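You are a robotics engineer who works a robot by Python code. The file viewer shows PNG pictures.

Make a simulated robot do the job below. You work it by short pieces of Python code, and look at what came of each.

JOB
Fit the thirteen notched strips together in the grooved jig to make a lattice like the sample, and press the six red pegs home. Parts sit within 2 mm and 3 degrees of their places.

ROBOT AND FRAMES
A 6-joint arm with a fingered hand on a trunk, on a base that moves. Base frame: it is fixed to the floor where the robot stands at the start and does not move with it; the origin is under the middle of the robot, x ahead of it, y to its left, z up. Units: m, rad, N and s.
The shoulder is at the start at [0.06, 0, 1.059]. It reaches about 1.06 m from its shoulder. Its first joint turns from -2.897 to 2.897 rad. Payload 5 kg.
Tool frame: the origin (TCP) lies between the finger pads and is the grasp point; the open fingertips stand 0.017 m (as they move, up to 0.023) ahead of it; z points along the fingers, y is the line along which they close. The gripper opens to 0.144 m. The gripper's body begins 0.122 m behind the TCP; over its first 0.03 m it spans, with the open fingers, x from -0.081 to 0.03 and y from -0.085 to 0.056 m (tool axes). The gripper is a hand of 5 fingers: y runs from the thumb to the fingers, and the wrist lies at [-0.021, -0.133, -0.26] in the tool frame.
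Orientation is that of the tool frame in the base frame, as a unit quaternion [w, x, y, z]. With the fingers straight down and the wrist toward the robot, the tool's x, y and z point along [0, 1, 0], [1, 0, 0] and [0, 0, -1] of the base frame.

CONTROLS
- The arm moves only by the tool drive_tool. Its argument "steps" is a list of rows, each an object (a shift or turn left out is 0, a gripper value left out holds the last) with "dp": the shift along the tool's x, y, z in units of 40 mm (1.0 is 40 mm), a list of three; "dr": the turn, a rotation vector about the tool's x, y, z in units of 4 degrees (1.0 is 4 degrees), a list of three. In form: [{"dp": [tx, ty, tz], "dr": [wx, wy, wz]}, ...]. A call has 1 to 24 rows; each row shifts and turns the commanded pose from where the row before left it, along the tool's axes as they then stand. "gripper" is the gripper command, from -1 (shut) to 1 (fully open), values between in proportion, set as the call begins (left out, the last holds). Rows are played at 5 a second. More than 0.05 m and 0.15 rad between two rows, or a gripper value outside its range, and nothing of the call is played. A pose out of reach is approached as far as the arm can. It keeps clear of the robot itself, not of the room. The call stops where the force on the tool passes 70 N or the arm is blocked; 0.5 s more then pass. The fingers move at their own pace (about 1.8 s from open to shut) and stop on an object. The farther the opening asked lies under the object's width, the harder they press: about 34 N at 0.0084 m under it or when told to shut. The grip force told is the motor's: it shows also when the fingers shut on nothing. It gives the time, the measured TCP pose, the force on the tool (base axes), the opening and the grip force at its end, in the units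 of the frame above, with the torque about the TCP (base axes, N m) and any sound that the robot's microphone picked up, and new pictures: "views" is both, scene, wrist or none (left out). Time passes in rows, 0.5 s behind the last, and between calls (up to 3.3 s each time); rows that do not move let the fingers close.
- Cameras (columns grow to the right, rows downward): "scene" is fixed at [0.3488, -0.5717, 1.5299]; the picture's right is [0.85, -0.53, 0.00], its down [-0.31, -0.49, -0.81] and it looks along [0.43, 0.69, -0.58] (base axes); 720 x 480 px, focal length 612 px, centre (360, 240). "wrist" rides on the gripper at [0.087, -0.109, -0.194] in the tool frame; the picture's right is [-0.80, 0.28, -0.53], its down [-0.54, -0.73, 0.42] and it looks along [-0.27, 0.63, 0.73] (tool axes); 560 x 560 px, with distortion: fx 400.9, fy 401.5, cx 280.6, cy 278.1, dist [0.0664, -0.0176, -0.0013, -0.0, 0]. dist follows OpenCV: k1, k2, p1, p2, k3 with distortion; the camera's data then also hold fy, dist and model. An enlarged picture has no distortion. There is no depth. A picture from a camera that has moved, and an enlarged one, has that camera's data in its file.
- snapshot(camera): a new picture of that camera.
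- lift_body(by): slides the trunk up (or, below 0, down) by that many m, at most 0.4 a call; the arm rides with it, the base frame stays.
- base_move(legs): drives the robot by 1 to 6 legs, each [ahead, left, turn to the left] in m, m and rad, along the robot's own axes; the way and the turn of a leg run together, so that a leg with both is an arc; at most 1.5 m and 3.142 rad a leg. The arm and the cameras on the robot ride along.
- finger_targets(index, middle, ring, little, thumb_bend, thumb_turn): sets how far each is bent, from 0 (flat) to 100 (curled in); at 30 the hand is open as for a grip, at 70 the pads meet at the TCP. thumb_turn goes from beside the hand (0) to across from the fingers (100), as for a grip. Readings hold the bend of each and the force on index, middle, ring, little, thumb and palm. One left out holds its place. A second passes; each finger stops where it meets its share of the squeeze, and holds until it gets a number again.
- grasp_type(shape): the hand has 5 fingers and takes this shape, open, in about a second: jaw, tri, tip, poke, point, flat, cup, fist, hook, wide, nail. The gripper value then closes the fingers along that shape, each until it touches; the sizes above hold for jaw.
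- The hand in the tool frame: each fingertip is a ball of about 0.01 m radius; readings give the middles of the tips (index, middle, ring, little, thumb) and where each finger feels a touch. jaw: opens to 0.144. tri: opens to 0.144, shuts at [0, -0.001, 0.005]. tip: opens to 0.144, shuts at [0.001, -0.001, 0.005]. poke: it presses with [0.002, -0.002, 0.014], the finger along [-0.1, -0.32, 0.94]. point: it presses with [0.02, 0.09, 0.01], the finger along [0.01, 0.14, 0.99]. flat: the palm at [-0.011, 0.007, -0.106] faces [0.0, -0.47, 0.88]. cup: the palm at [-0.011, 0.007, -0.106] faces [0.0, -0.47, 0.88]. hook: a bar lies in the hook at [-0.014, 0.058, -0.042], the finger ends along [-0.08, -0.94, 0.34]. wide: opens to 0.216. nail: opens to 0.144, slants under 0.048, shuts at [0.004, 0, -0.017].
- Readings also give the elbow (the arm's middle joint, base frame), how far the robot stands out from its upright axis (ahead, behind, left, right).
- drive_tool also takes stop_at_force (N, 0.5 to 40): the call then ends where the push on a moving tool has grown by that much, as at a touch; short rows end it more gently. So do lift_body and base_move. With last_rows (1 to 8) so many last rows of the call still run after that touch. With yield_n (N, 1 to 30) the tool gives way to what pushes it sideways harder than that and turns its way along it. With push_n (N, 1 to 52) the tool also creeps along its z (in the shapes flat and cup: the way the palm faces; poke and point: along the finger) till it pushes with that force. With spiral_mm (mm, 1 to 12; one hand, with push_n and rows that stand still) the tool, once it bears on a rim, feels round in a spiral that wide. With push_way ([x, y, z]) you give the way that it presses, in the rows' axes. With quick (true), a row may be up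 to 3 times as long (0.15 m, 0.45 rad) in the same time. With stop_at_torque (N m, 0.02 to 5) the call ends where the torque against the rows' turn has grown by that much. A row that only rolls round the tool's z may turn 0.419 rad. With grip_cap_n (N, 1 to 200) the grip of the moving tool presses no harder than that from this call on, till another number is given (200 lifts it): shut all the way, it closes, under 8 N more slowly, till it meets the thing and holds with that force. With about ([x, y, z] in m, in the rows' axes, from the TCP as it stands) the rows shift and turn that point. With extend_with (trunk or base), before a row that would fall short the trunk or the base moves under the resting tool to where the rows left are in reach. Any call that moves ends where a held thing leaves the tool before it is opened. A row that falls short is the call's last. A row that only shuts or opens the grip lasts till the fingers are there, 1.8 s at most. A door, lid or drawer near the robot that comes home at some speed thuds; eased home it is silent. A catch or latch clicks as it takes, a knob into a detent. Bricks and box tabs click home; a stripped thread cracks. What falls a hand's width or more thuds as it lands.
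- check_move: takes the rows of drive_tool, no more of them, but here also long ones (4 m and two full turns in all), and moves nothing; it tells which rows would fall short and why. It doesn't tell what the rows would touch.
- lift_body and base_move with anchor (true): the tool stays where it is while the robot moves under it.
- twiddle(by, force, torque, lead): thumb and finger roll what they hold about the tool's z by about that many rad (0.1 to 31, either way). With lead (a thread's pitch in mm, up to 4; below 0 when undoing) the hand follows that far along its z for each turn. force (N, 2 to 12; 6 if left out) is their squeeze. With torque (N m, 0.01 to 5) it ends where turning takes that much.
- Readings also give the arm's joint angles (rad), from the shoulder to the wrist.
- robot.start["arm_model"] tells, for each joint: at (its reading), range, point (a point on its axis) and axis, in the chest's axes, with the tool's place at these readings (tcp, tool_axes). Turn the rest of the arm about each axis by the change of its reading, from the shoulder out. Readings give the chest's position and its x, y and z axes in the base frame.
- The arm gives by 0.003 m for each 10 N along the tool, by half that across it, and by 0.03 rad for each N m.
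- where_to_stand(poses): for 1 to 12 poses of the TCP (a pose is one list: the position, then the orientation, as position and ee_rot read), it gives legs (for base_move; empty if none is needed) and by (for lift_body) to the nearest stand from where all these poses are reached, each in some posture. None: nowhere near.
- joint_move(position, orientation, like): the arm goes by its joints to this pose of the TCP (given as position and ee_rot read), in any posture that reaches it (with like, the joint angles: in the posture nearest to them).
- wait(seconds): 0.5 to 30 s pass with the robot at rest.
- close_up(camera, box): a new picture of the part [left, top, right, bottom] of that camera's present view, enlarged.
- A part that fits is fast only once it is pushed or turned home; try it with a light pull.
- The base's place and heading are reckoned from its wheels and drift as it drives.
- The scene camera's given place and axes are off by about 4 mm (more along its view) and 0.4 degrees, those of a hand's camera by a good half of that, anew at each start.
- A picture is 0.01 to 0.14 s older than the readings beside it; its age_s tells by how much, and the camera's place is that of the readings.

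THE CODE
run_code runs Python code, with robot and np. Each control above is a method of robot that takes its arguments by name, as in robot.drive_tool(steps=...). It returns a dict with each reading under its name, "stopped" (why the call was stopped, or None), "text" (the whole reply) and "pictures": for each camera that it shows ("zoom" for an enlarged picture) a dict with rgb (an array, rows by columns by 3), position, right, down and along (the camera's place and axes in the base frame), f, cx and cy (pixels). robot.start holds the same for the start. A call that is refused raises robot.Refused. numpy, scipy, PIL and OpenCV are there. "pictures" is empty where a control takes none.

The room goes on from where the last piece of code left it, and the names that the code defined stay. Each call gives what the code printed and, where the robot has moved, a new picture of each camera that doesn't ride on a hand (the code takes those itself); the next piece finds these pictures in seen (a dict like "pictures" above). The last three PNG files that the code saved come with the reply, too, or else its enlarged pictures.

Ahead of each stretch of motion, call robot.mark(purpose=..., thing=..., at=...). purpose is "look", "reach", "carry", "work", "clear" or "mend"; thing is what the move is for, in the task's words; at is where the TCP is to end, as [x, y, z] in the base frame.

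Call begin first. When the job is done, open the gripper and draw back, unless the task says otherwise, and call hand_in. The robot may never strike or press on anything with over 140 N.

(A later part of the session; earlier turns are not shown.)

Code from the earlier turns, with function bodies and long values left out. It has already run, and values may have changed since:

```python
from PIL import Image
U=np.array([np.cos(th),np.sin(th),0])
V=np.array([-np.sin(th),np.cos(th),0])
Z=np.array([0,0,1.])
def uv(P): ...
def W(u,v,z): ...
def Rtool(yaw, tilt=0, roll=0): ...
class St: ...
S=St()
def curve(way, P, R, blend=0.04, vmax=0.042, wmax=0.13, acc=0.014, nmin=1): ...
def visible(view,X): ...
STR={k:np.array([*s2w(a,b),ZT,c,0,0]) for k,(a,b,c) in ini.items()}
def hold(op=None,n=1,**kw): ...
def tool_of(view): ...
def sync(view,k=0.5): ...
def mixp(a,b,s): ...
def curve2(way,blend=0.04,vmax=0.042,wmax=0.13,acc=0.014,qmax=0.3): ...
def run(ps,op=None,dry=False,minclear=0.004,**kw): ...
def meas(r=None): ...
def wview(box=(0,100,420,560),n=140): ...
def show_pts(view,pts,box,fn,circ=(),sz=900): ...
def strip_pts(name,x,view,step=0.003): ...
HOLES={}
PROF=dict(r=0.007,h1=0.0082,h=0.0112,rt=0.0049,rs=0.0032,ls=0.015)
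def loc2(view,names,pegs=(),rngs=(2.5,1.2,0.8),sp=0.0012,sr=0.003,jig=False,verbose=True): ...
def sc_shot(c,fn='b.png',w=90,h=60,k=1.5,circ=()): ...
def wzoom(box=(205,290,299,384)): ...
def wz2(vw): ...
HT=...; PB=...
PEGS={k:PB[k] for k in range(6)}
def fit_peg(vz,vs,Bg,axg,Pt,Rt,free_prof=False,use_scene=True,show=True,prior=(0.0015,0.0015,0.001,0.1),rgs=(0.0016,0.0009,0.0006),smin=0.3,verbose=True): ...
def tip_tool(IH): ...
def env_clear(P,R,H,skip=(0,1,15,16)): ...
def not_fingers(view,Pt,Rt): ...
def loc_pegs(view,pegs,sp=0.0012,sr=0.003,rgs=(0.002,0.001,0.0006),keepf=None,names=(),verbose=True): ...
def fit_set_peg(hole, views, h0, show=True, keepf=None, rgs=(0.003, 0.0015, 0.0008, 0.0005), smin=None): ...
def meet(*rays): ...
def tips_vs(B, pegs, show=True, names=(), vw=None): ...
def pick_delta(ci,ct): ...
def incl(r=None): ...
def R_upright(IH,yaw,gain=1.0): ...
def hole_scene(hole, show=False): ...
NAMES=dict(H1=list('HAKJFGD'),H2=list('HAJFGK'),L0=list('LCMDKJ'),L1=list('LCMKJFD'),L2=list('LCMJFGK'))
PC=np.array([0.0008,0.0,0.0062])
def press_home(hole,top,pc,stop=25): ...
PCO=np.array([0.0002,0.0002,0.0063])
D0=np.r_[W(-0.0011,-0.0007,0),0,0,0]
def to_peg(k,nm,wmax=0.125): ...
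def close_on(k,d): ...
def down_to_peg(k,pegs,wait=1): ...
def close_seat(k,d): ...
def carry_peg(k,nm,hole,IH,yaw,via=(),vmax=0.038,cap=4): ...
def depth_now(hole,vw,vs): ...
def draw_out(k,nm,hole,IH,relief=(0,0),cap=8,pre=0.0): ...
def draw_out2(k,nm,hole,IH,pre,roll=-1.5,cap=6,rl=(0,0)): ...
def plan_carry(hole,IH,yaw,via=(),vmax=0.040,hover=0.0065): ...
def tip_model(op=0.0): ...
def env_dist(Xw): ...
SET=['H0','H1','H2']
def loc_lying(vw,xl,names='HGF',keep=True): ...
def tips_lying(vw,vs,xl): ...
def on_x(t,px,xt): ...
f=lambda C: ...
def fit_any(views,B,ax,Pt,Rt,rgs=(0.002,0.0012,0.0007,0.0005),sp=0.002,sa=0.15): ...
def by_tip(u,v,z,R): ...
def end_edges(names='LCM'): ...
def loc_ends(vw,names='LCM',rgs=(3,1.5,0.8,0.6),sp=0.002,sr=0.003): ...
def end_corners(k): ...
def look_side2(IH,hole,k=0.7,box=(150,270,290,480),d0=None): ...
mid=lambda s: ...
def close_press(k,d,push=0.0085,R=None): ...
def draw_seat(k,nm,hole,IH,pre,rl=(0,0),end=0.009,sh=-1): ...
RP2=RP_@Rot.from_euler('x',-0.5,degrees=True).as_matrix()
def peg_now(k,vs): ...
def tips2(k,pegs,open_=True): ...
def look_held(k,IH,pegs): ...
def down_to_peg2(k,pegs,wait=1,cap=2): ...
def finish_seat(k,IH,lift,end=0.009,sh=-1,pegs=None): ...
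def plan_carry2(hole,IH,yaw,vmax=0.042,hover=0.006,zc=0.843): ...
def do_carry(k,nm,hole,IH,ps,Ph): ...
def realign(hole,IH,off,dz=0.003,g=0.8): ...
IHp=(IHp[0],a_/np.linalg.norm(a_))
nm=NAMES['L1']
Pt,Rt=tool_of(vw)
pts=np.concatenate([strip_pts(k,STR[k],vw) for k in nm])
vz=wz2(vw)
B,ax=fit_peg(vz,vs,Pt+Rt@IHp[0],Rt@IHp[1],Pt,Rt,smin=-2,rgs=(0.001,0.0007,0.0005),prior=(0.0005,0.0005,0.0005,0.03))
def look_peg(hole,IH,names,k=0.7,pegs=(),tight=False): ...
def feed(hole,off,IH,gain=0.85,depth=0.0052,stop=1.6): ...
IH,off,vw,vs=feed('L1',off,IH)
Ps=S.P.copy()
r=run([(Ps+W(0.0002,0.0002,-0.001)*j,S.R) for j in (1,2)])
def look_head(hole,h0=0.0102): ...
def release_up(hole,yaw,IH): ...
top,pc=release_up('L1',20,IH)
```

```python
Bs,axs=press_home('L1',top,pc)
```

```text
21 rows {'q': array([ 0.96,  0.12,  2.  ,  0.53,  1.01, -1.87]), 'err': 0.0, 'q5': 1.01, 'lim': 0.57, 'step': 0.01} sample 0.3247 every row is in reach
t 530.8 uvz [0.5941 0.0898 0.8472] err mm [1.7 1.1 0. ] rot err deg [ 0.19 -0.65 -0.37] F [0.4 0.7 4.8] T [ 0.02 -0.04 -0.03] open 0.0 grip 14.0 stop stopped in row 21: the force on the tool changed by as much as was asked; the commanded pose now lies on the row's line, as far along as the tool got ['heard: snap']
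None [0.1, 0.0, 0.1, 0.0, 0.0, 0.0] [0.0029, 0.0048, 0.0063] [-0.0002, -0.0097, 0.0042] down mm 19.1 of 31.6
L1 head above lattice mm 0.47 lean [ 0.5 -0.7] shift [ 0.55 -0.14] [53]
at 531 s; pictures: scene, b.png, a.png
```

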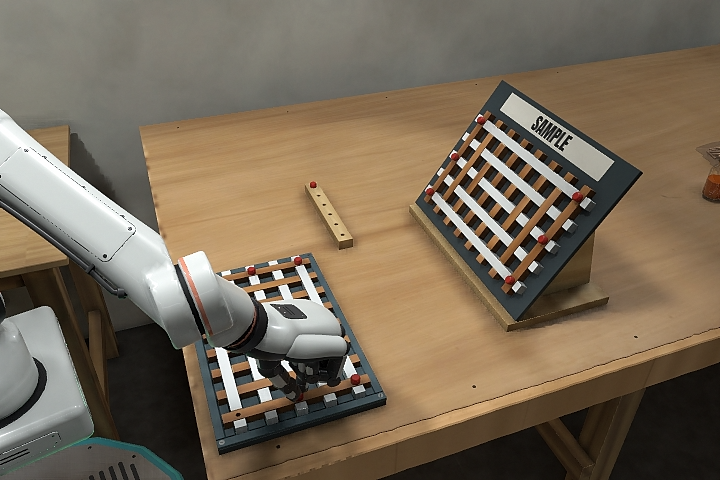

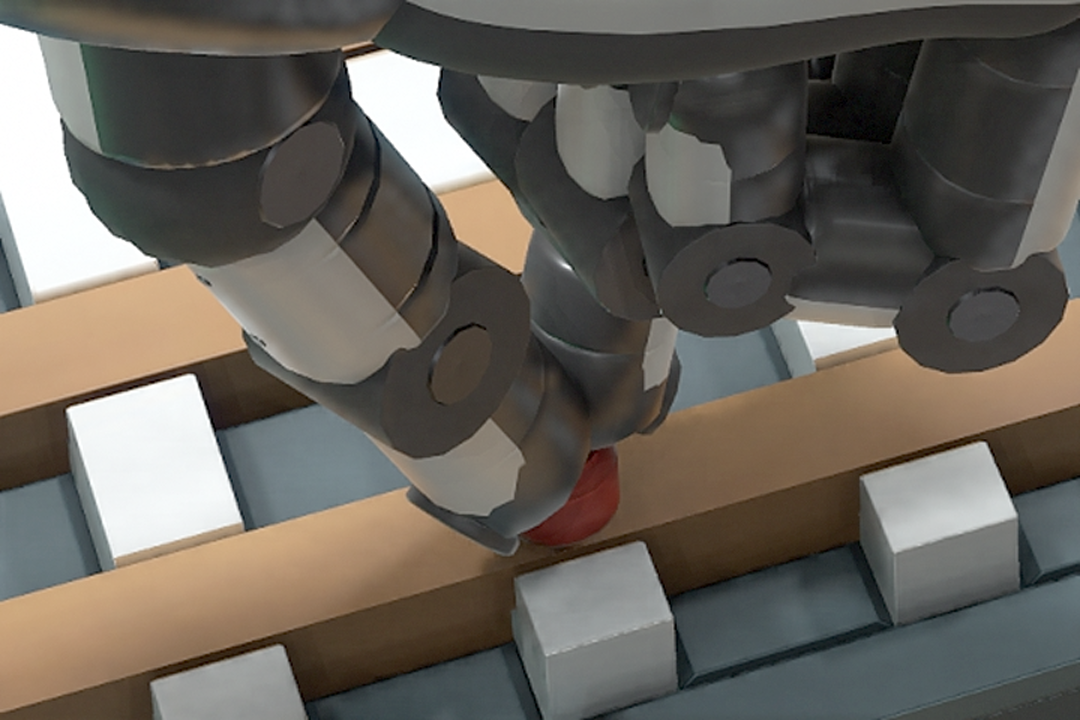

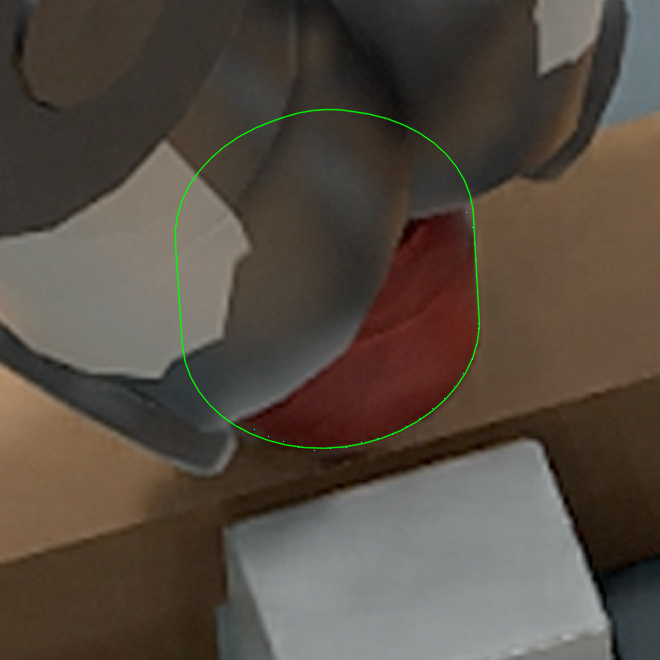

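```python
SET.append('L1'); k=5
Pg=PB[k]+0.0098*Z-RP2@PCO; Ph=Pg+0.024*Z
ps=curve2([(S.P+0.03*Z+0.005*V,S.R),(Ph+0.016*Z-0.015*V,RP2),(Ph,RP2)],0.025,0.044,0.125,0.011,0.3); print([env_clear(P,R,tip_model(0.0),skip=())[0] for P,R in ps])
robot.mark(purpose='reach',thing='the sixth red peg',at=[float(c) for c in Pg])
r=run(ps+[ps[-1]])
vw=wview((0,140,420,560)); vw.d=D0.copy(); loc_pegs(vw,[5],rgs=(0.004,0.003,0.0015,0.0008,0.0006),keepf=not_fingers(vw,*tool_of(vw))); sync(vw,1.0)
pp=show_pts(vw,[PB[5]+0.0103*Z,PB[4],PB[3],W(0.78,0.684,HT),W(0.809,0.684,HT)],(100,220,400,500),'c.png',sz=800)
v=sc_shot(W(*HOLES['L1']),'s.png'); fit_set_peg('L1',[v],0.0)
```

```text
[0.007, 0.0238, 0.0342, 0.0398, 0.0394, 0.039, 0.0386, 0.0382, 0.0378, 0.0277, 0.0342, 0.0558, 0.0493, 0.0435, 0.0411, 0.0408, 0.0305, 0.0193, 0.014]
20 rows {'q': array([-0.34,  0.49,  1.45, -0.74,  0.8 ,  0.66]), 'err': 0.0, 'q5': 0.52, 'lim': 0.47, 'step': 0.25} sample 0.1776 every row is in reach
t 535.7 uvz [0.7974 0.6665 0.8525] err mm [ 2.5  2.9 -3.1] rot err deg [-0.23  0.1   0.13] F [0.1 0.  0.2] T [ 0.    0.05 -0.02] open 0.0 grip 13.8 stop None []
loc pegs [49] {} med 0.03 d [-0.73 -0.62 -0.22] [-0.04  0.07 -0.05]
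vision-cmd mm [ 1.8   2.8  -4.04] deg [-0.26  0.27  0.09]
L1 head above lattice mm 0.42 lean [ 0.2 -0.1] shift [ 0.24 -0.12] [131]
at 536 s; pictures: scene, c.png, s.png, a.png
```

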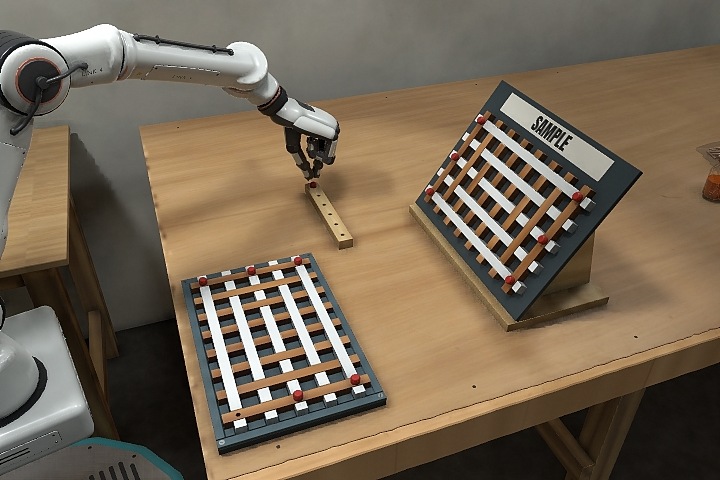

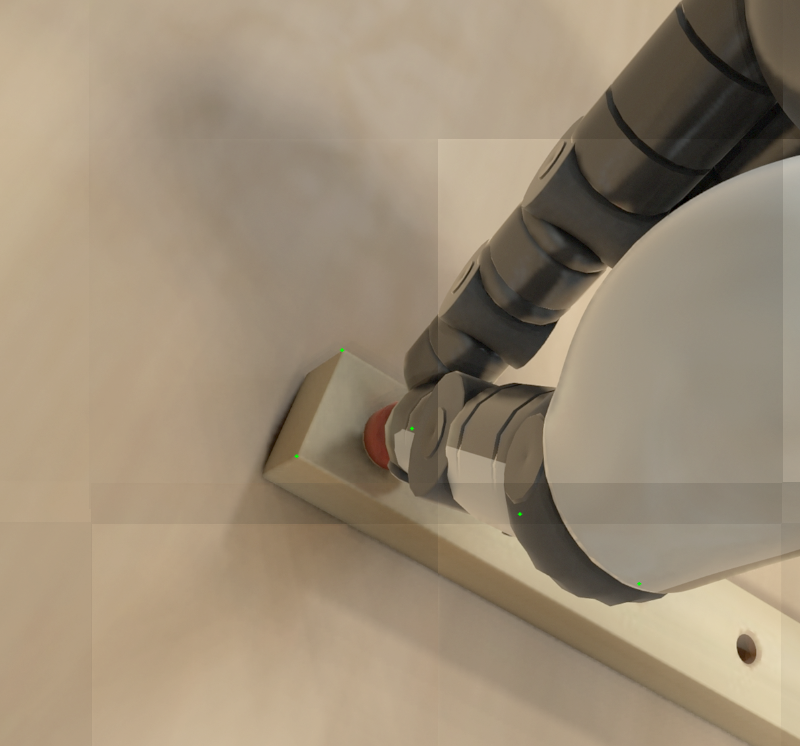

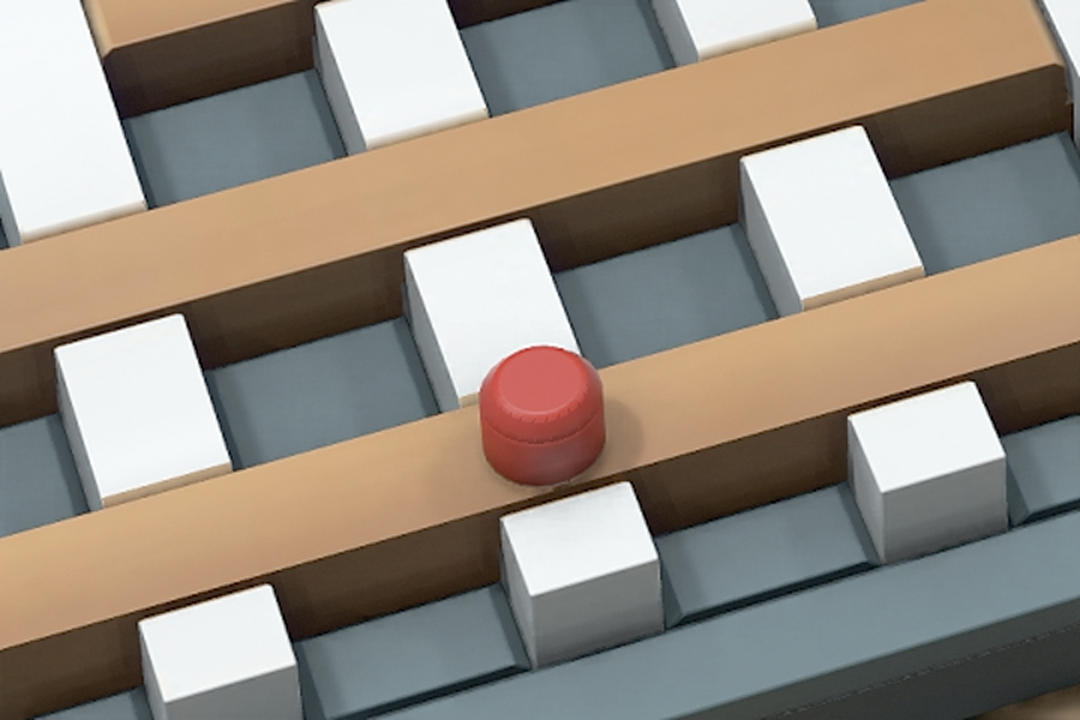

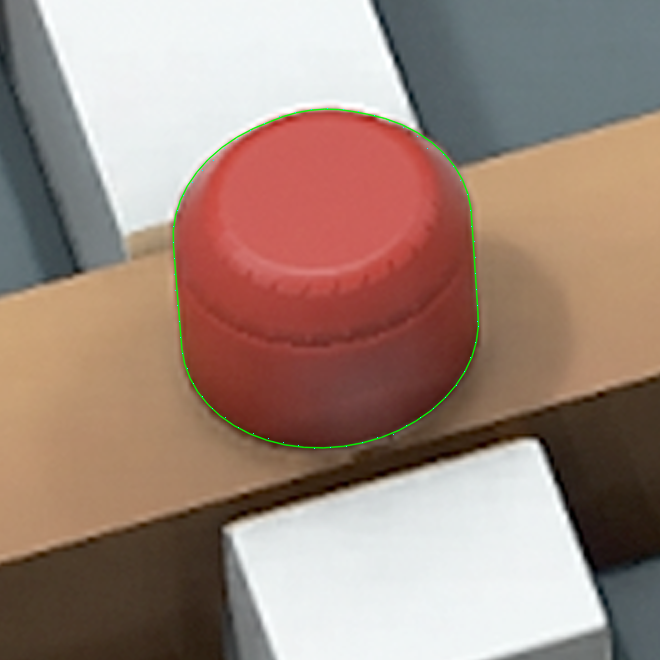

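```python
ci,ct=down_to_peg2(5,[5],wait=0,cap=2); Image.new('RGB',(8,8)).save('c.png')
```

```text
7 rows {'q': array([-0.34,  0.5 ,  1.48, -0.76,  0.75,  0.72]), 'err': 0.0, 'q5': 0.75, 'lim': 1.08, 'step': 0.02} sample 0.1716 every row is in reach
t 537.3 uvz [0.7948 0.6614 0.8332] err mm [ 0.6 -2.3  0.4] rot err deg [-0.02 -0.37 -0.36] F [-0.8 -0.4 -0.2] T [-0.01  0.01  0.  ] open 0.0214 grip 0.0 stop None []
None [0.0003, 0.02, 0.0063] [0.0006, -0.0219, 0.0037]
peg off its hole mm [-0.14 -0.23]
loc pegs [113] {} med 0.05 d [-1.18 -0.47 -0.01] [-0.03  0.08 -0.06]
index [18.6 -1.2 10. ] thumb [-24.4  -1.8  11.1] miss 0.58 index in tool [ 0.3 21.3  7.4] thumb [ -0.8 -21.7   5.3]
centre u -2.27 v -1.78 z 10.54 vision-cmd [-1.8 -1.3 -0.4]
vision-cmd mm [-1.84 -1.28 -0.39] deg [-0.01 -0.35 -0.43]
at 537 s; pictures: scene, b.png, a.png, c.png
```

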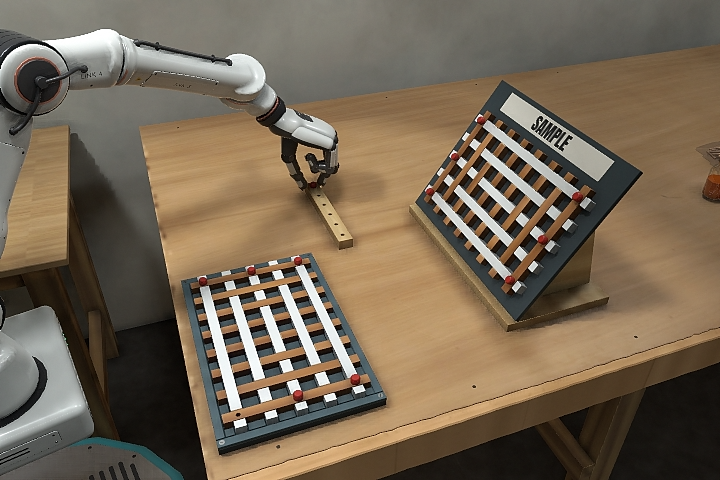

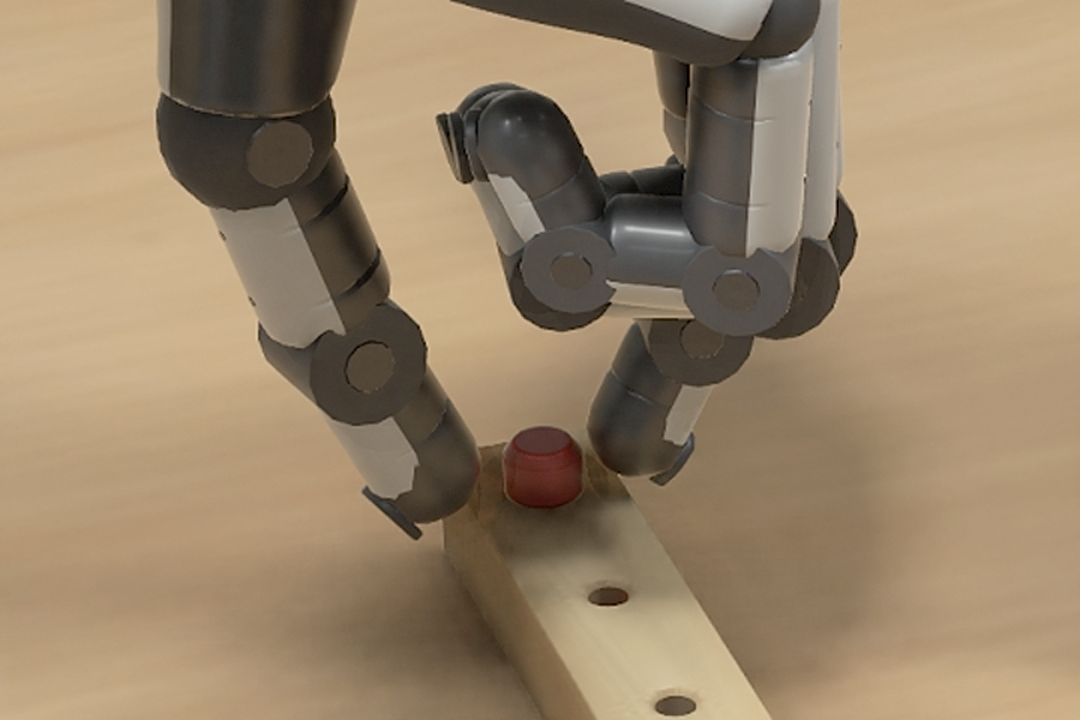

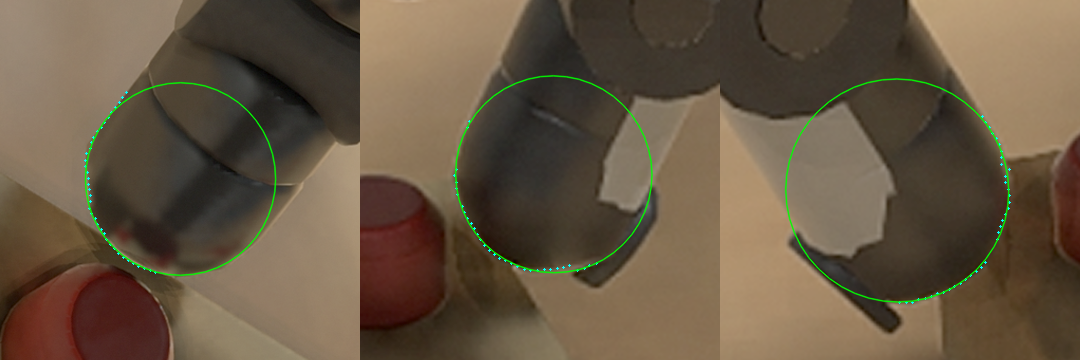

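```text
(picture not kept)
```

```python
Pg=S.P+W(0.0019,0.0018,0.0003); R=S.R
r=run([(Pg,R)]*4,op=0.0,grip_cap_n=2); print(r.get('touch'),r['finger forces'],r['fingertips'][0],r['fingertips'][4],incl())
ci,ct,vw=tips2(5,[5],open_=True)
```

```text
4 rows {'q': array([-0.34,  0.51,  1.48, -0.76,  0.75,  0.73]), 'err': 0.0, 'q5': 0.74, 'lim': 1.07, 'step': 0.02} sample 0.1716 every row is in reach
t 538.5 uvz [0.7951 0.6644 0.8328] err mm [-0.2 -0.6 -0.1] rot err deg [-0.01 -0.23 -0.18] F [ 0.5 -0.7  1.2] T [-0.02  0.06  0.  ] open 0.0094 grip 2.0 stop None []
[[-0.0001, 0.0069, 0.009], None, None, None, [0.0001, -0.0082, 0.0077]] [2.6, 0.0, 0.0, 0.0, 2.7, 0.0] [0.0014, 0.0151, 0.0056] [0.0004, -0.0179, 0.0037] [(23.0, -10.0, 9.0), (22.0, -2.0, 10.5)]
peg off its hole mm [-0.98  0.1 ]
loc pegs [60] {} med 0.05 d [-1.05 -0.37  0.25] [-0.03  0.06 -0.05]
index [14.5  1.4 10.4] thumb [-16.9   0.6  11.2] miss 0.48 index in tool [ 1.3 15.7  7.5] thumb [  0.2 -15.6   5.9]
centre u -0.56 v 0.84 z 10.85 vision-cmd [-1.6 -1.   0.1]
at 539 s; pictures: scene, b.png, a.png
```

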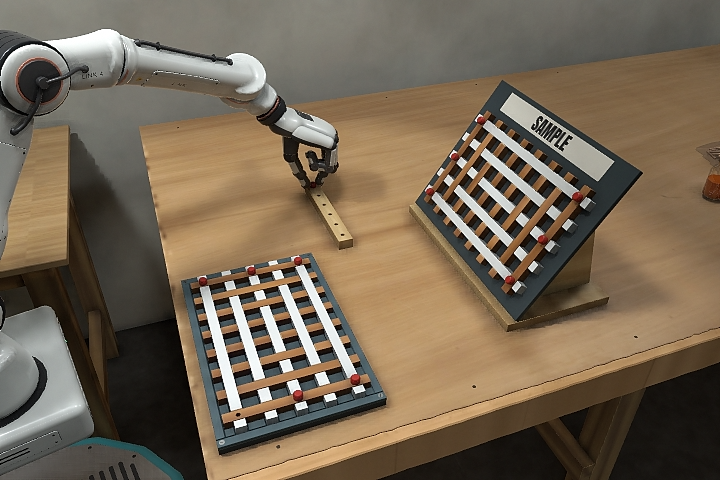

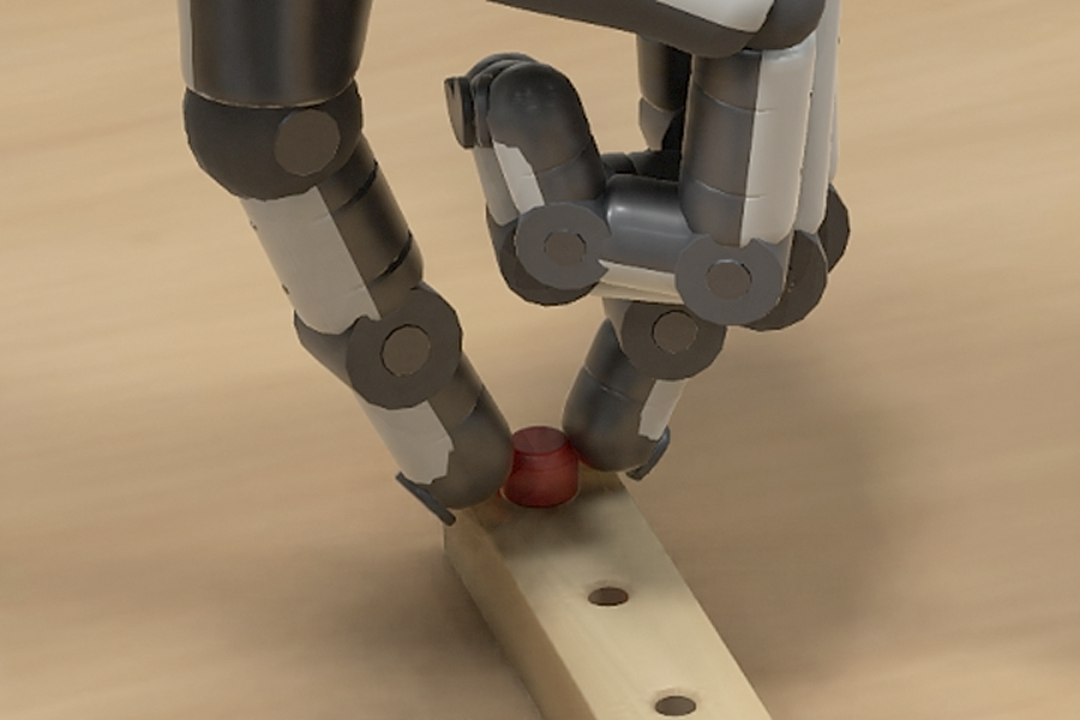

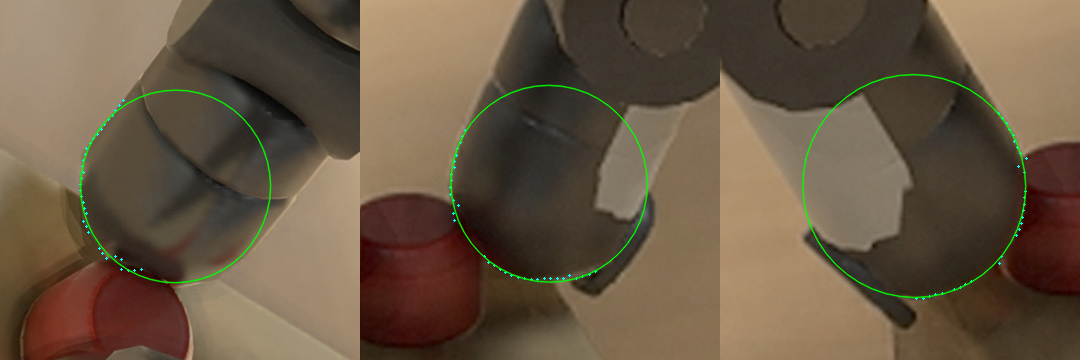

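```python
ps=[(Pg-0.008*j/3*Z-0.0004*V,R) for j in range(1,4)]
r=run(ps); print(r.get('touch'),r['finger forces'],r['fingertips'][0],r['fingertips'][4],incl())
ci,ct,vw=tips2(5,[5],open_=True); Pt,Rt=tool_of(vw); IH=((PEGS[5]-Pt)@Rt,Z@Rt); print(IH)
```

```text
3 rows {'q': array([-0.34,  0.51,  1.49, -0.77,  0.73,  0.75]), 'err': 0.0, 'q5': 0.73, 'lim': 1.08, 'step': 0.01} sample 0.1688 every row is in reach
t 539.4 uvz [0.7955 0.6637 0.8317] err mm [ 0.1 -1.   6.8] rot err deg [ 0.18 -0.54 -0.27] F [-3.2 -0.7 11.1] T [-0.02  0.03  0.  ] open 0.0103 grip 2.0 stop None []
[[0.0014, 0.0077, 0.0109], None, None, None, [-0.0001, -0.0107, 0.008]] [6.8, 0.0, 0.1, 0.0, 8.5, 0.1] [0.0022, 0.0144, 0.0056] [-0.0001, -0.017, 0.0049] [(38.0, -7.0, 8.6), (26.0, 0.0, 7.0)]
peg off its hole mm [-0.66  0.06]
loc pegs [60] {} med 0.09 d [-1.2   0.82  0.11] [ 0.06  0.08 -0.  ]
index [15.1  1.6  8.9] thumb [-16.4   0.9   8.6] miss 0.14 index in tool [ 1.6 14.6  6.9] thumb [  0.5 -16.9   6.4]
centre u -0.02 v 1.02 z 8.76 vision-cmd [ 0.1 -0.8  6. ]
(array([-0.0001, -0.0013,  0.0154]), array([ 0.0026,  0.0285, -0.9996]))
at 539 s; pictures: scene, b.png, a.png
```

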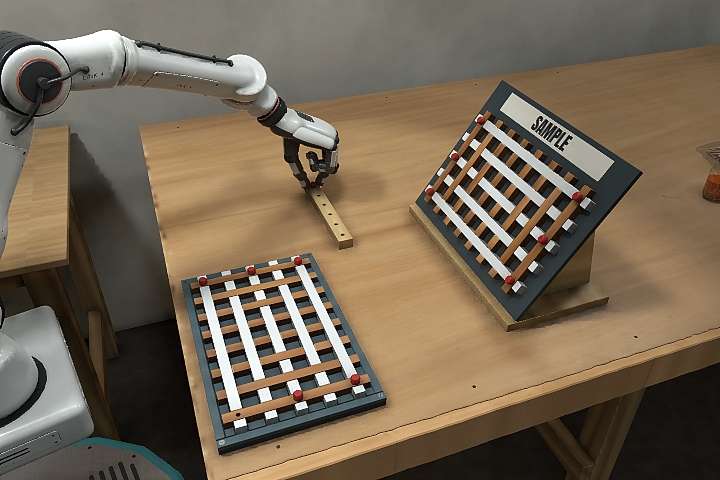

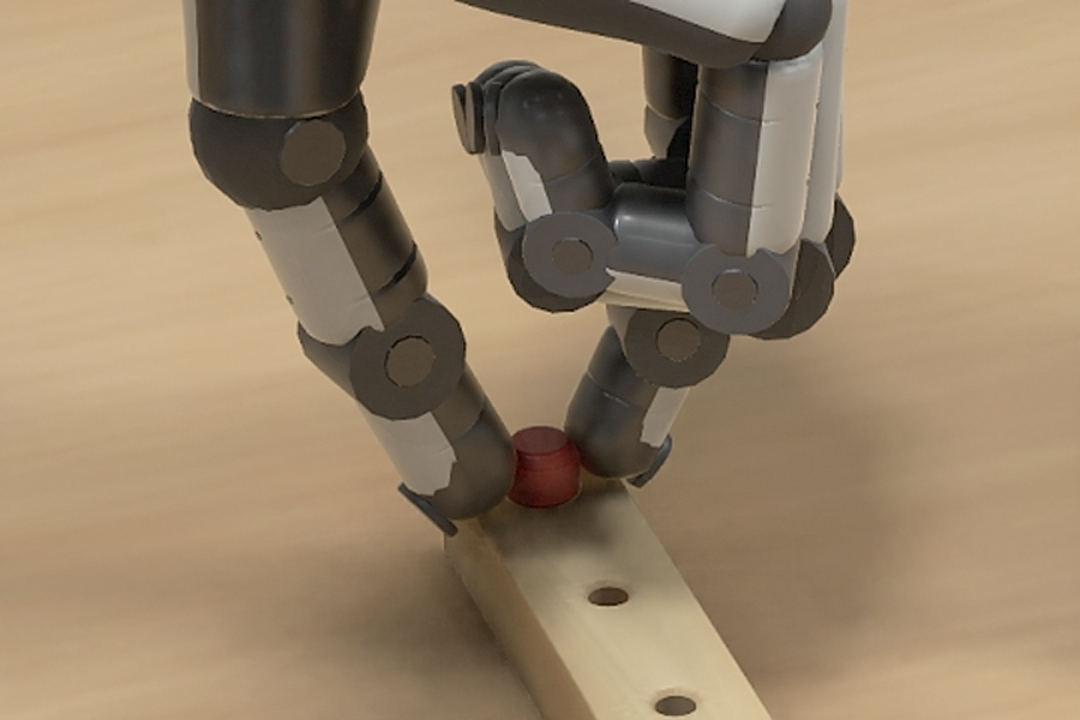

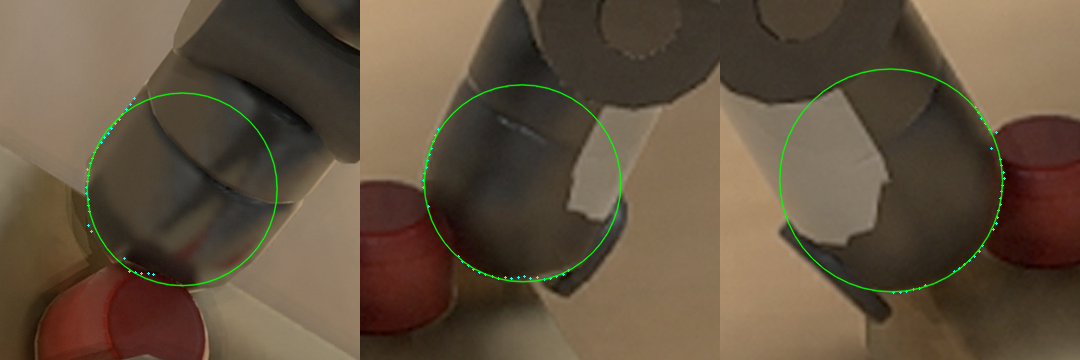

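```python
Ps=S.P.copy(); pre=0.0066; rl=W(0.0008,0.0001,0)
rows=[(-0.5*pre,0),(0,0),(0.0022,0),(0.0048,0),(0.0085,0),(0.0129,0),(0.0166,0),(0.0187,0.0008),(0.0189,0.006),(0.017,0.0095),(0.0138,0.010),(0.0112,0.010),(0.0088,0.010),(0.0068,0.010)]
ps=[(Ps,S.R)]*2+[(Ps+(pre+dz)*Z+rl*min(1,(pre+dz)/pre)-s*V,S.R) for dz,s in rows]
robot.mark(purpose='carry',thing='the sixth red peg',at=[float(c) for c in W(*HOLES['L0'])+0.020*Z])
r=run(ps,grip_cap_n=5); print(r.get('touch'),r['finger forces'],r['fingertips'][0],r['fingertips'][4],incl())
vs=sc_shot(PB[5]+0.018*Z-0.008*V); vw=wview((0,140,420,560)); vw.d=D0.copy(); pp=show_pts(vw,[PB[5],PB[4],PB[3],W(0.78,0.684,HT),W(0.809,0.684,HT)],(160,280,320,440),'c.png',sz=900)
```

```text
16 rows {'q': array([-0.33,  0.49,  1.49, -0.75,  0.75,  0.7 ]), 'err': 0.0, 'q5': 0.73, 'lim': 1.08, 'step': 0.01} sample 0.1677 every row is in reach
t 541.7 uvz [0.797  0.6628 0.8453] err mm [ 0.8 -1.9  0. ] rot err deg [ 0.08 -0.3  -0.34] F [-0.   0.1  0.4] T [-0.01 -0.    0.01] open 0.0001 grip 3.2 stop stopped in row 10: the held thing left the tool; the commanded pose is now the measured one []
None [0.0, 0.1, 0.1, 0.0, 0.2, 0.1] [0.0018, 0.0093, 0.0061] [-0.0002, -0.0111, 0.0049] []
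at 542 s; pictures: scene, b.png, c.png
```

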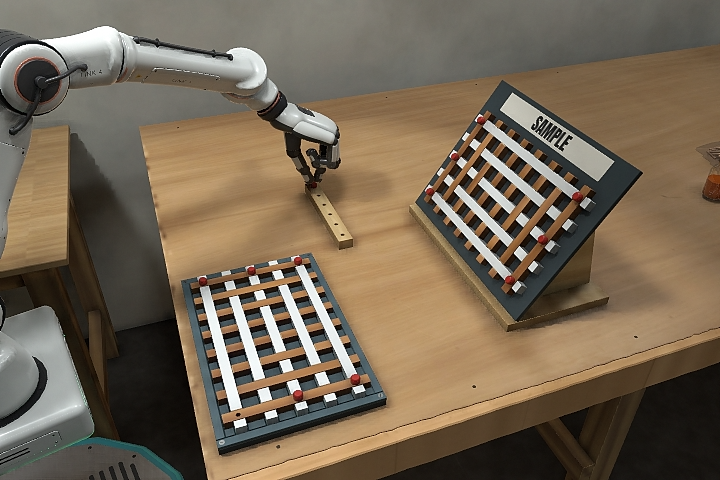

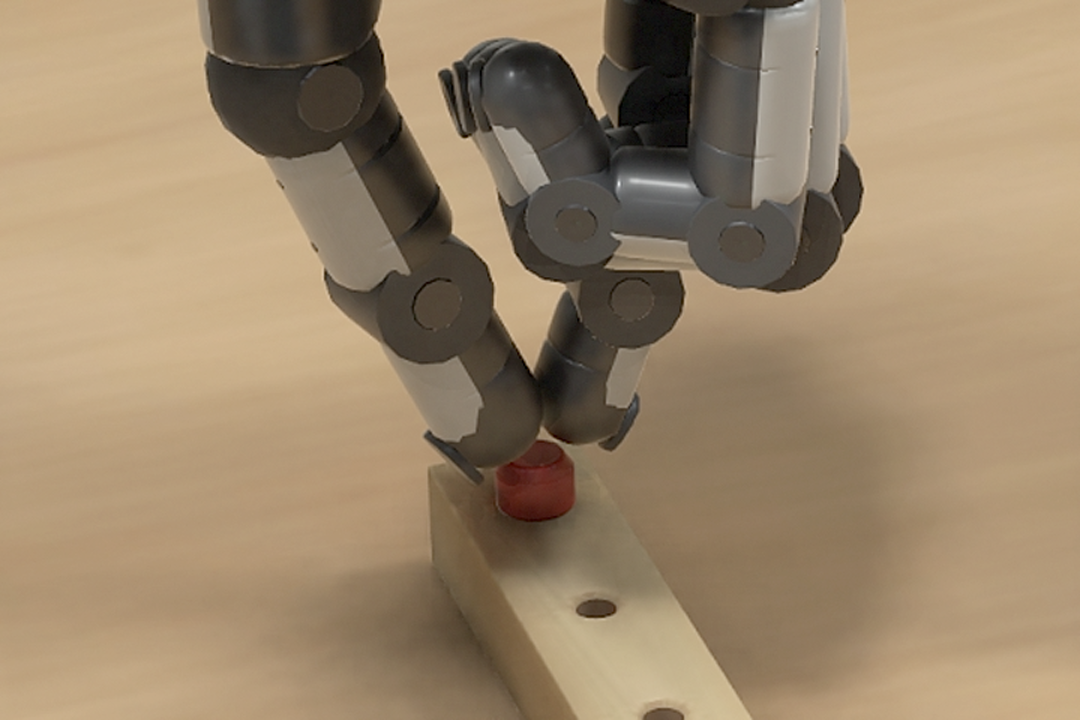

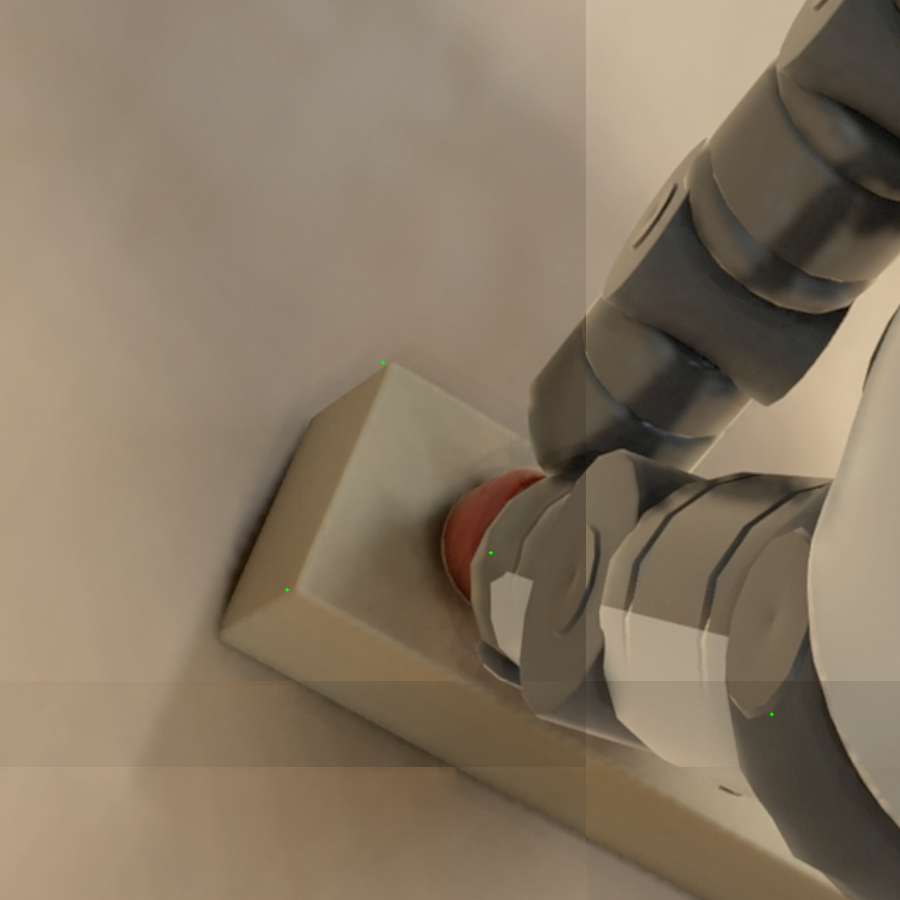

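```python
robot.mark(purpose='mend',thing='the sixth red peg, gripped anew',at=[float(c) for c in PB[5]+0.016*Z])
S.P,S.R=meas(S.r); vs=sc_shot(PB[5]+0.01*Z); peg_now(5,vs); loc_pegs(vw,[5],keepf=not_fingers(vw,*tool_of(vw))); sync(vw,0.7)
ci,ct=down_to_peg2(5,[5],wait=1,cap=2.5); Image.new('RGB',(8,8)).save('c.png')
```

```text
peg off its hole mm [ 0.55 -0.85]
loc pegs [58] {} med 0.05 d [-0.92 -0.36 -0.35] [-0.01  0.08 -0.04]
vision-cmd mm [-0.88 -0.62 -2.12] deg [-0.05  0.15  0.13]
7 rows {'q': array([-0.34,  0.5 ,  1.48, -0.75,  0.75,  0.71]), 'err': 0.0, 'q5': 0.75, 'lim': 1.09, 'step': 0.01} sample 0.1716 every row is in reach
t 544.0 uvz [0.7956 0.6628 0.8329] err mm [ 1.4 -1.   0.1] rot err deg [ 0.05 -0.28  0.13] F [-0.6  0.8  0.7] T [-0.   -0.03  0.01] open 0.0223 grip 0.0 stop None []
None [0.0001, 0.0203, 0.0065] [-0.0002, -0.0212, 0.0043]
peg off its hole mm [ 0.47 -0.85]
loc pegs [98] {} med 0.08 d [-1.55 -0.3   0.11] [-0.01  0.1  -0.06]
index [20.3  0.3 10.3] thumb [-21.7  -0.7  11.5] miss 0.38 index in tool [ 0.5 21.1  7.3] thumb [ -0.6 -20.8   5.1]
centre u -0.07 v -0.28 z 10.90 vision-cmd [ 0.  -0.2 -0.2]
vision-cmd mm [ 0.   -0.16 -0.17] deg [ 0.   -0.26  0.07]
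at 544 s; pictures: scene, b.png, a.png, c.png
```

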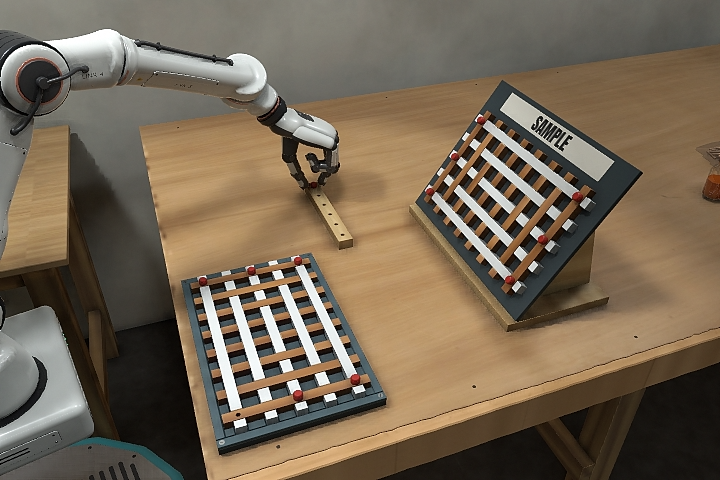

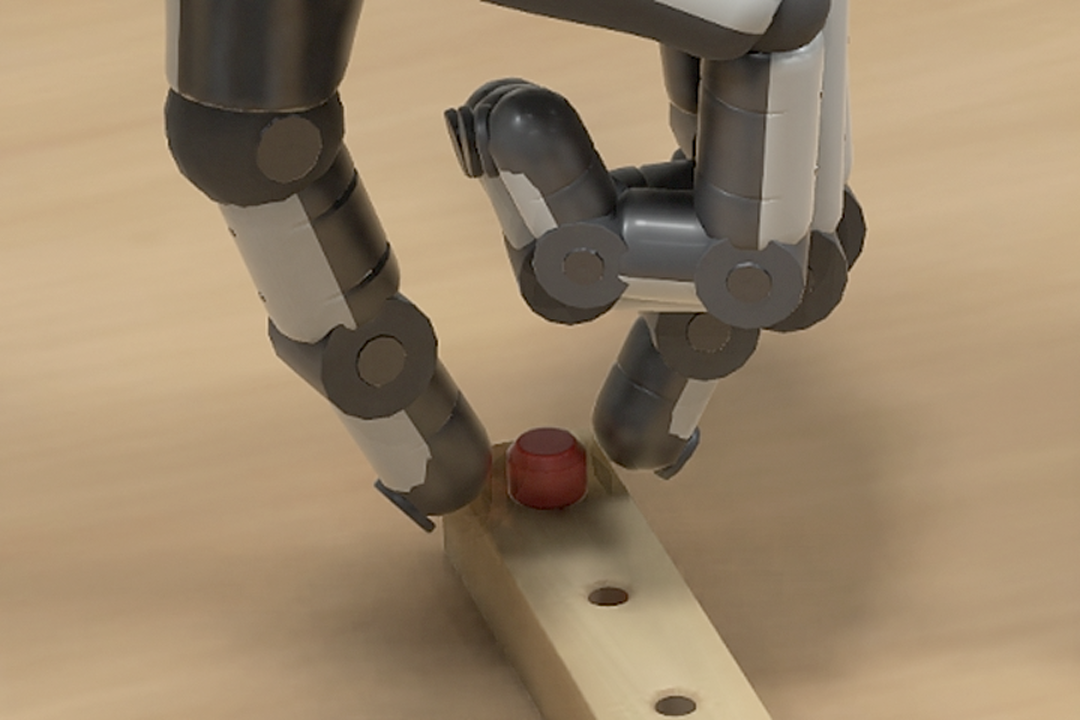

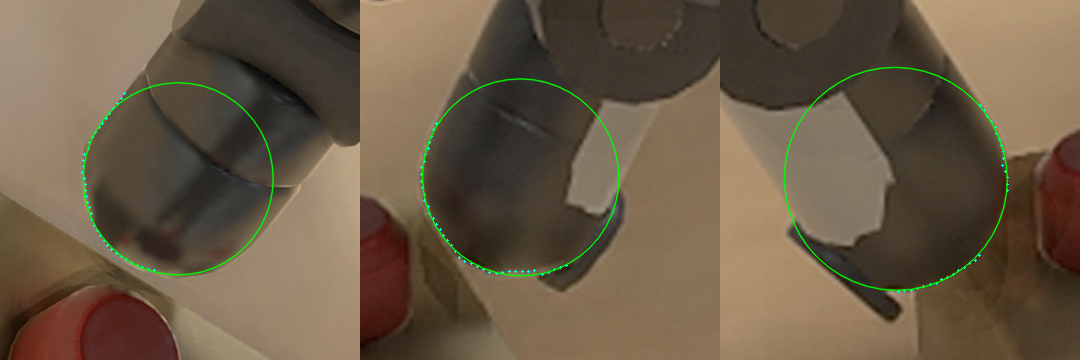

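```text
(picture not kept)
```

```python
Pg=S.P+W(0.0001,-0.0006,-0.0004); R=S.R
ps=[(Pg,R)]*4+[(Pg-0.0075*j/3*Z,R) for j in (1,2,3,3)]+[(Pg+dz*Z+0.0003*U*j/3,R) for j,dz in ((1,-0.004),(2,-0.001),(3,0.0012))]
r=run(ps,op=0.0,grip_cap_n=2.5); print(r.get('touch'),r['finger forces'],r['fingertips'][0],r['fingertips'][4],incl())
ci,ct,vw=tips2(5,[5],open_=False); Pt,Rt=tool_of(vw); Image.open('a.png').save('c.png')
vs=sc_shot(PB[5]+0.01*Z); HOLES['tmp']=uv(PB[5]); Bs,axs=fit_set_peg('tmp',[vs],0.001,rgs=(0.0015,0.0008,0.0005))
```

```text
11 rows {'q': array([-0.34,  0.5 ,  1.48, -0.75,  0.75,  0.71]), 'err': 0.0, 'q5': 0.73, 'lim': 1.07, 'step': 0.01} sample 0.1686 every row is in reach
t 547.1 uvz [0.7974 0.6635 0.8334] err mm [ 2.8  0.5 -0.1] rot err deg [-0.02 -0.27  0.1 ] F [-0.4 -0.4 -1.3] T [-0.   -0.03 -0.01] open 0.0097 grip 2.1 stop None []
[[0.0004, 0.0069, 0.0079], None, None, None, [0.0004, -0.0077, 0.0085]] [2.6, 0.0, 0.0, 0.0, 2.5, 0.0] [0.0015, 0.0131, 0.0069] [-0.0001, -0.0166, 0.0041] [(9.0, -10.0, 6.4), (26.0, 3.0, 9.9)]
loc pegs [48] {} med 0.05 d [-1.05 -0.28  0.14] [-0.02  0.07 -0.04]
index [15.2  0.8 10.5] thumb [-16.3  -0.3  11.6] miss 0.13 index in tool [ 1.1 14.8  7.2] thumb [ -0.  -16.6   5.3]
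centre u 0.13 v 0.27 z 11.07 vision-cmd [ 0.8  0.4 -0.7]
tmp head above lattice mm 0.09 lean [0.2 0.2] shift [-0.09  0.03] [99]
at 547 s; pictures: scene, c.png, b.png, a.png
```

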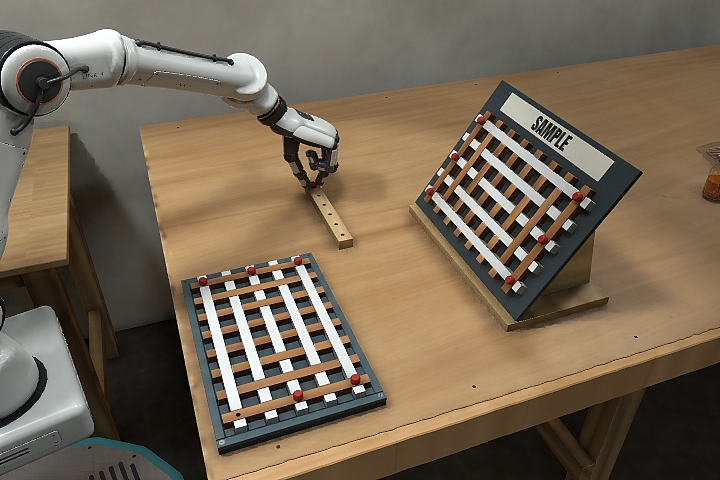

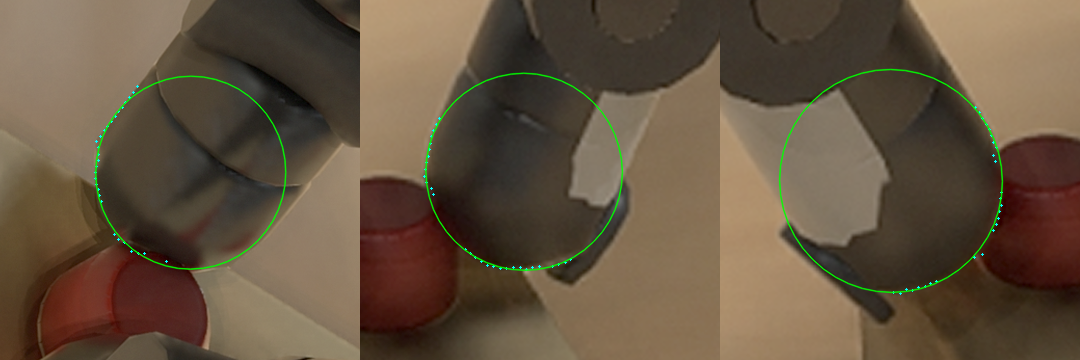

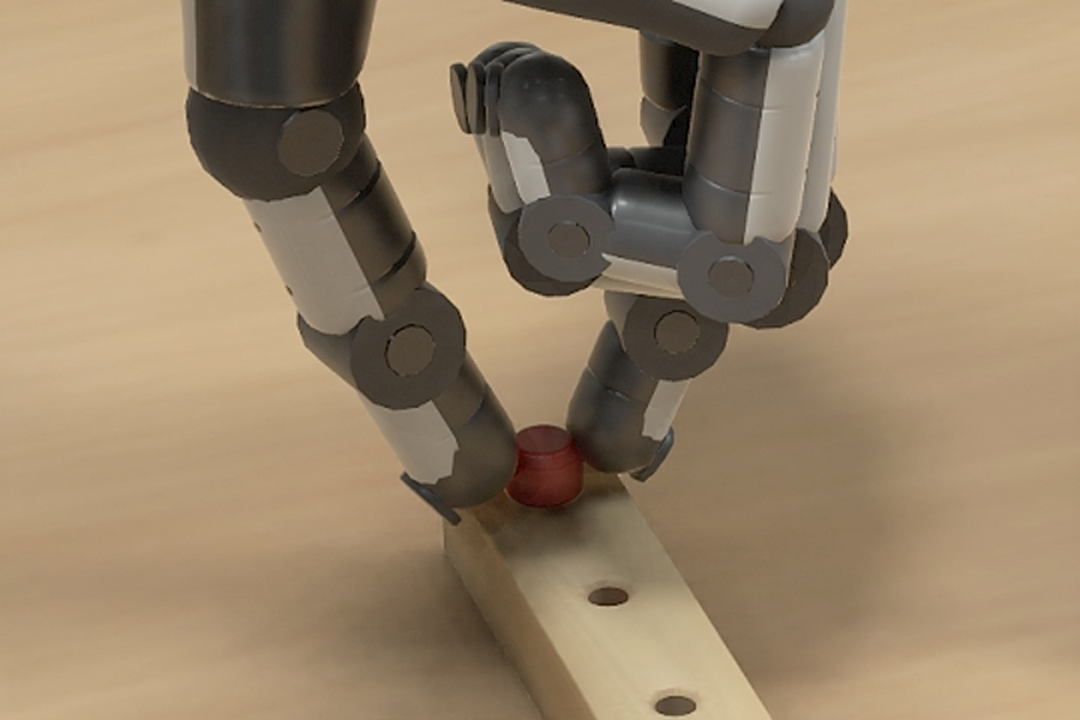

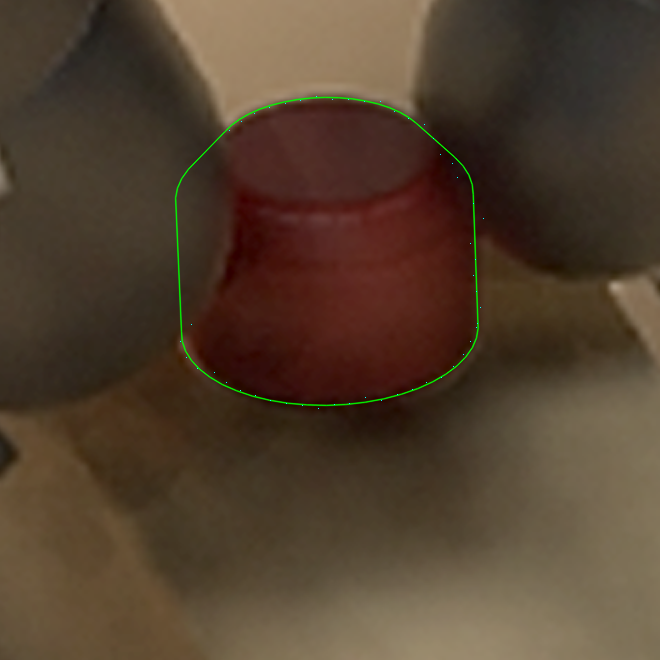

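```python
Ps=S.P.copy(); R=S.R
r=run([(Ps-0.0021*j*Z-0.0002*j*U-0.0001*j*V,R) for j in (1,2,3)]); print(r.get('touch'),r['finger forces'],incl())
r=hold(None,n=1,grip_cap_n=5); print(r.get('touch'),r['finger forces'],r['fingertips'][0],r['fingertips'][4],incl())
vs=sc_shot(PB[5]+0.01*Z); peg_now(5,vs); ci,ct,vw=tips2(5,[5],open_=False); Image.open('a.png').save('c.png'); Bs,axs=fit_set_peg('tmp',[vs],0.0,rgs=(0.0015,0.0008,0.0005))
```

```text
3 rows {'q': array([-0.34,  0.5 ,  1.49, -0.76,  0.73,  0.73]), 'err': 0.0, 'q5': 0.73, 'lim': 1.07, 'step': 0.01} sample 0.1695 every row is in reach
t 547.9 uvz [0.7955 0.6637 0.832 ] err mm [1.5 0.9 4.8] rot err deg [ 0.07 -0.34 -0.06] F [-1.2  1.   7.1] T [ 0.05 -0.05 -0.01] open 0.0101 grip 2.6 stop None []
[[0.0009, 0.0084, 0.0099], None, None, None, [0.0008, -0.0089, 0.0067]] [6.1, 0.0, 0.1, 0.0, 4.9, 0.0] [(33.0, -7.0, 5.6), (19.0, 7.0, 8.2)]
t 548.5 uvz [0.7957 0.6637 0.8318] err mm [1.7 0.9 4.6] rot err deg [-0.02 -0.27 -0.06] F [ 0.9 -1.6  6.3] T [ 0.02 -0.02 -0.03] open 0.0113 grip 4.8 stop None []
[[0.0009, 0.0079, 0.009], None, None, None, [0.0011, -0.0081, 0.0067]] [7.8, 0.1, 0.1, 0.0, 6.4, 0.0] [0.0015, 0.0131, 0.0069] [-0.0001, -0.0166, 0.0041] [(22.0, -7.0, 5.6), (17.0, 8.0, 9.0)]
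peg off its hole mm [-0.88 -0.94]
loc pegs [46] {} med 0.10 d [-1.09 -0.84  0.6 ] [-0.08  0.05 -0.07]
index [15.6 -0.4  7.3] thumb [-16.8  -1.4  10.7] miss 0.73 index in tool [ 0.6 15.7  8.4] thumb [ -0.5 -16.6   4.2]
centre u 0.01 v -0.97 z 9.00 vision-cmd [0.9 0.  3.6]
tmp head above lattice mm -0.65 lean [-0.9 -0.1] shift [-0.48  0.14] [94]
at 548 s; pictures: scene, b.png, c.png, a.png
```

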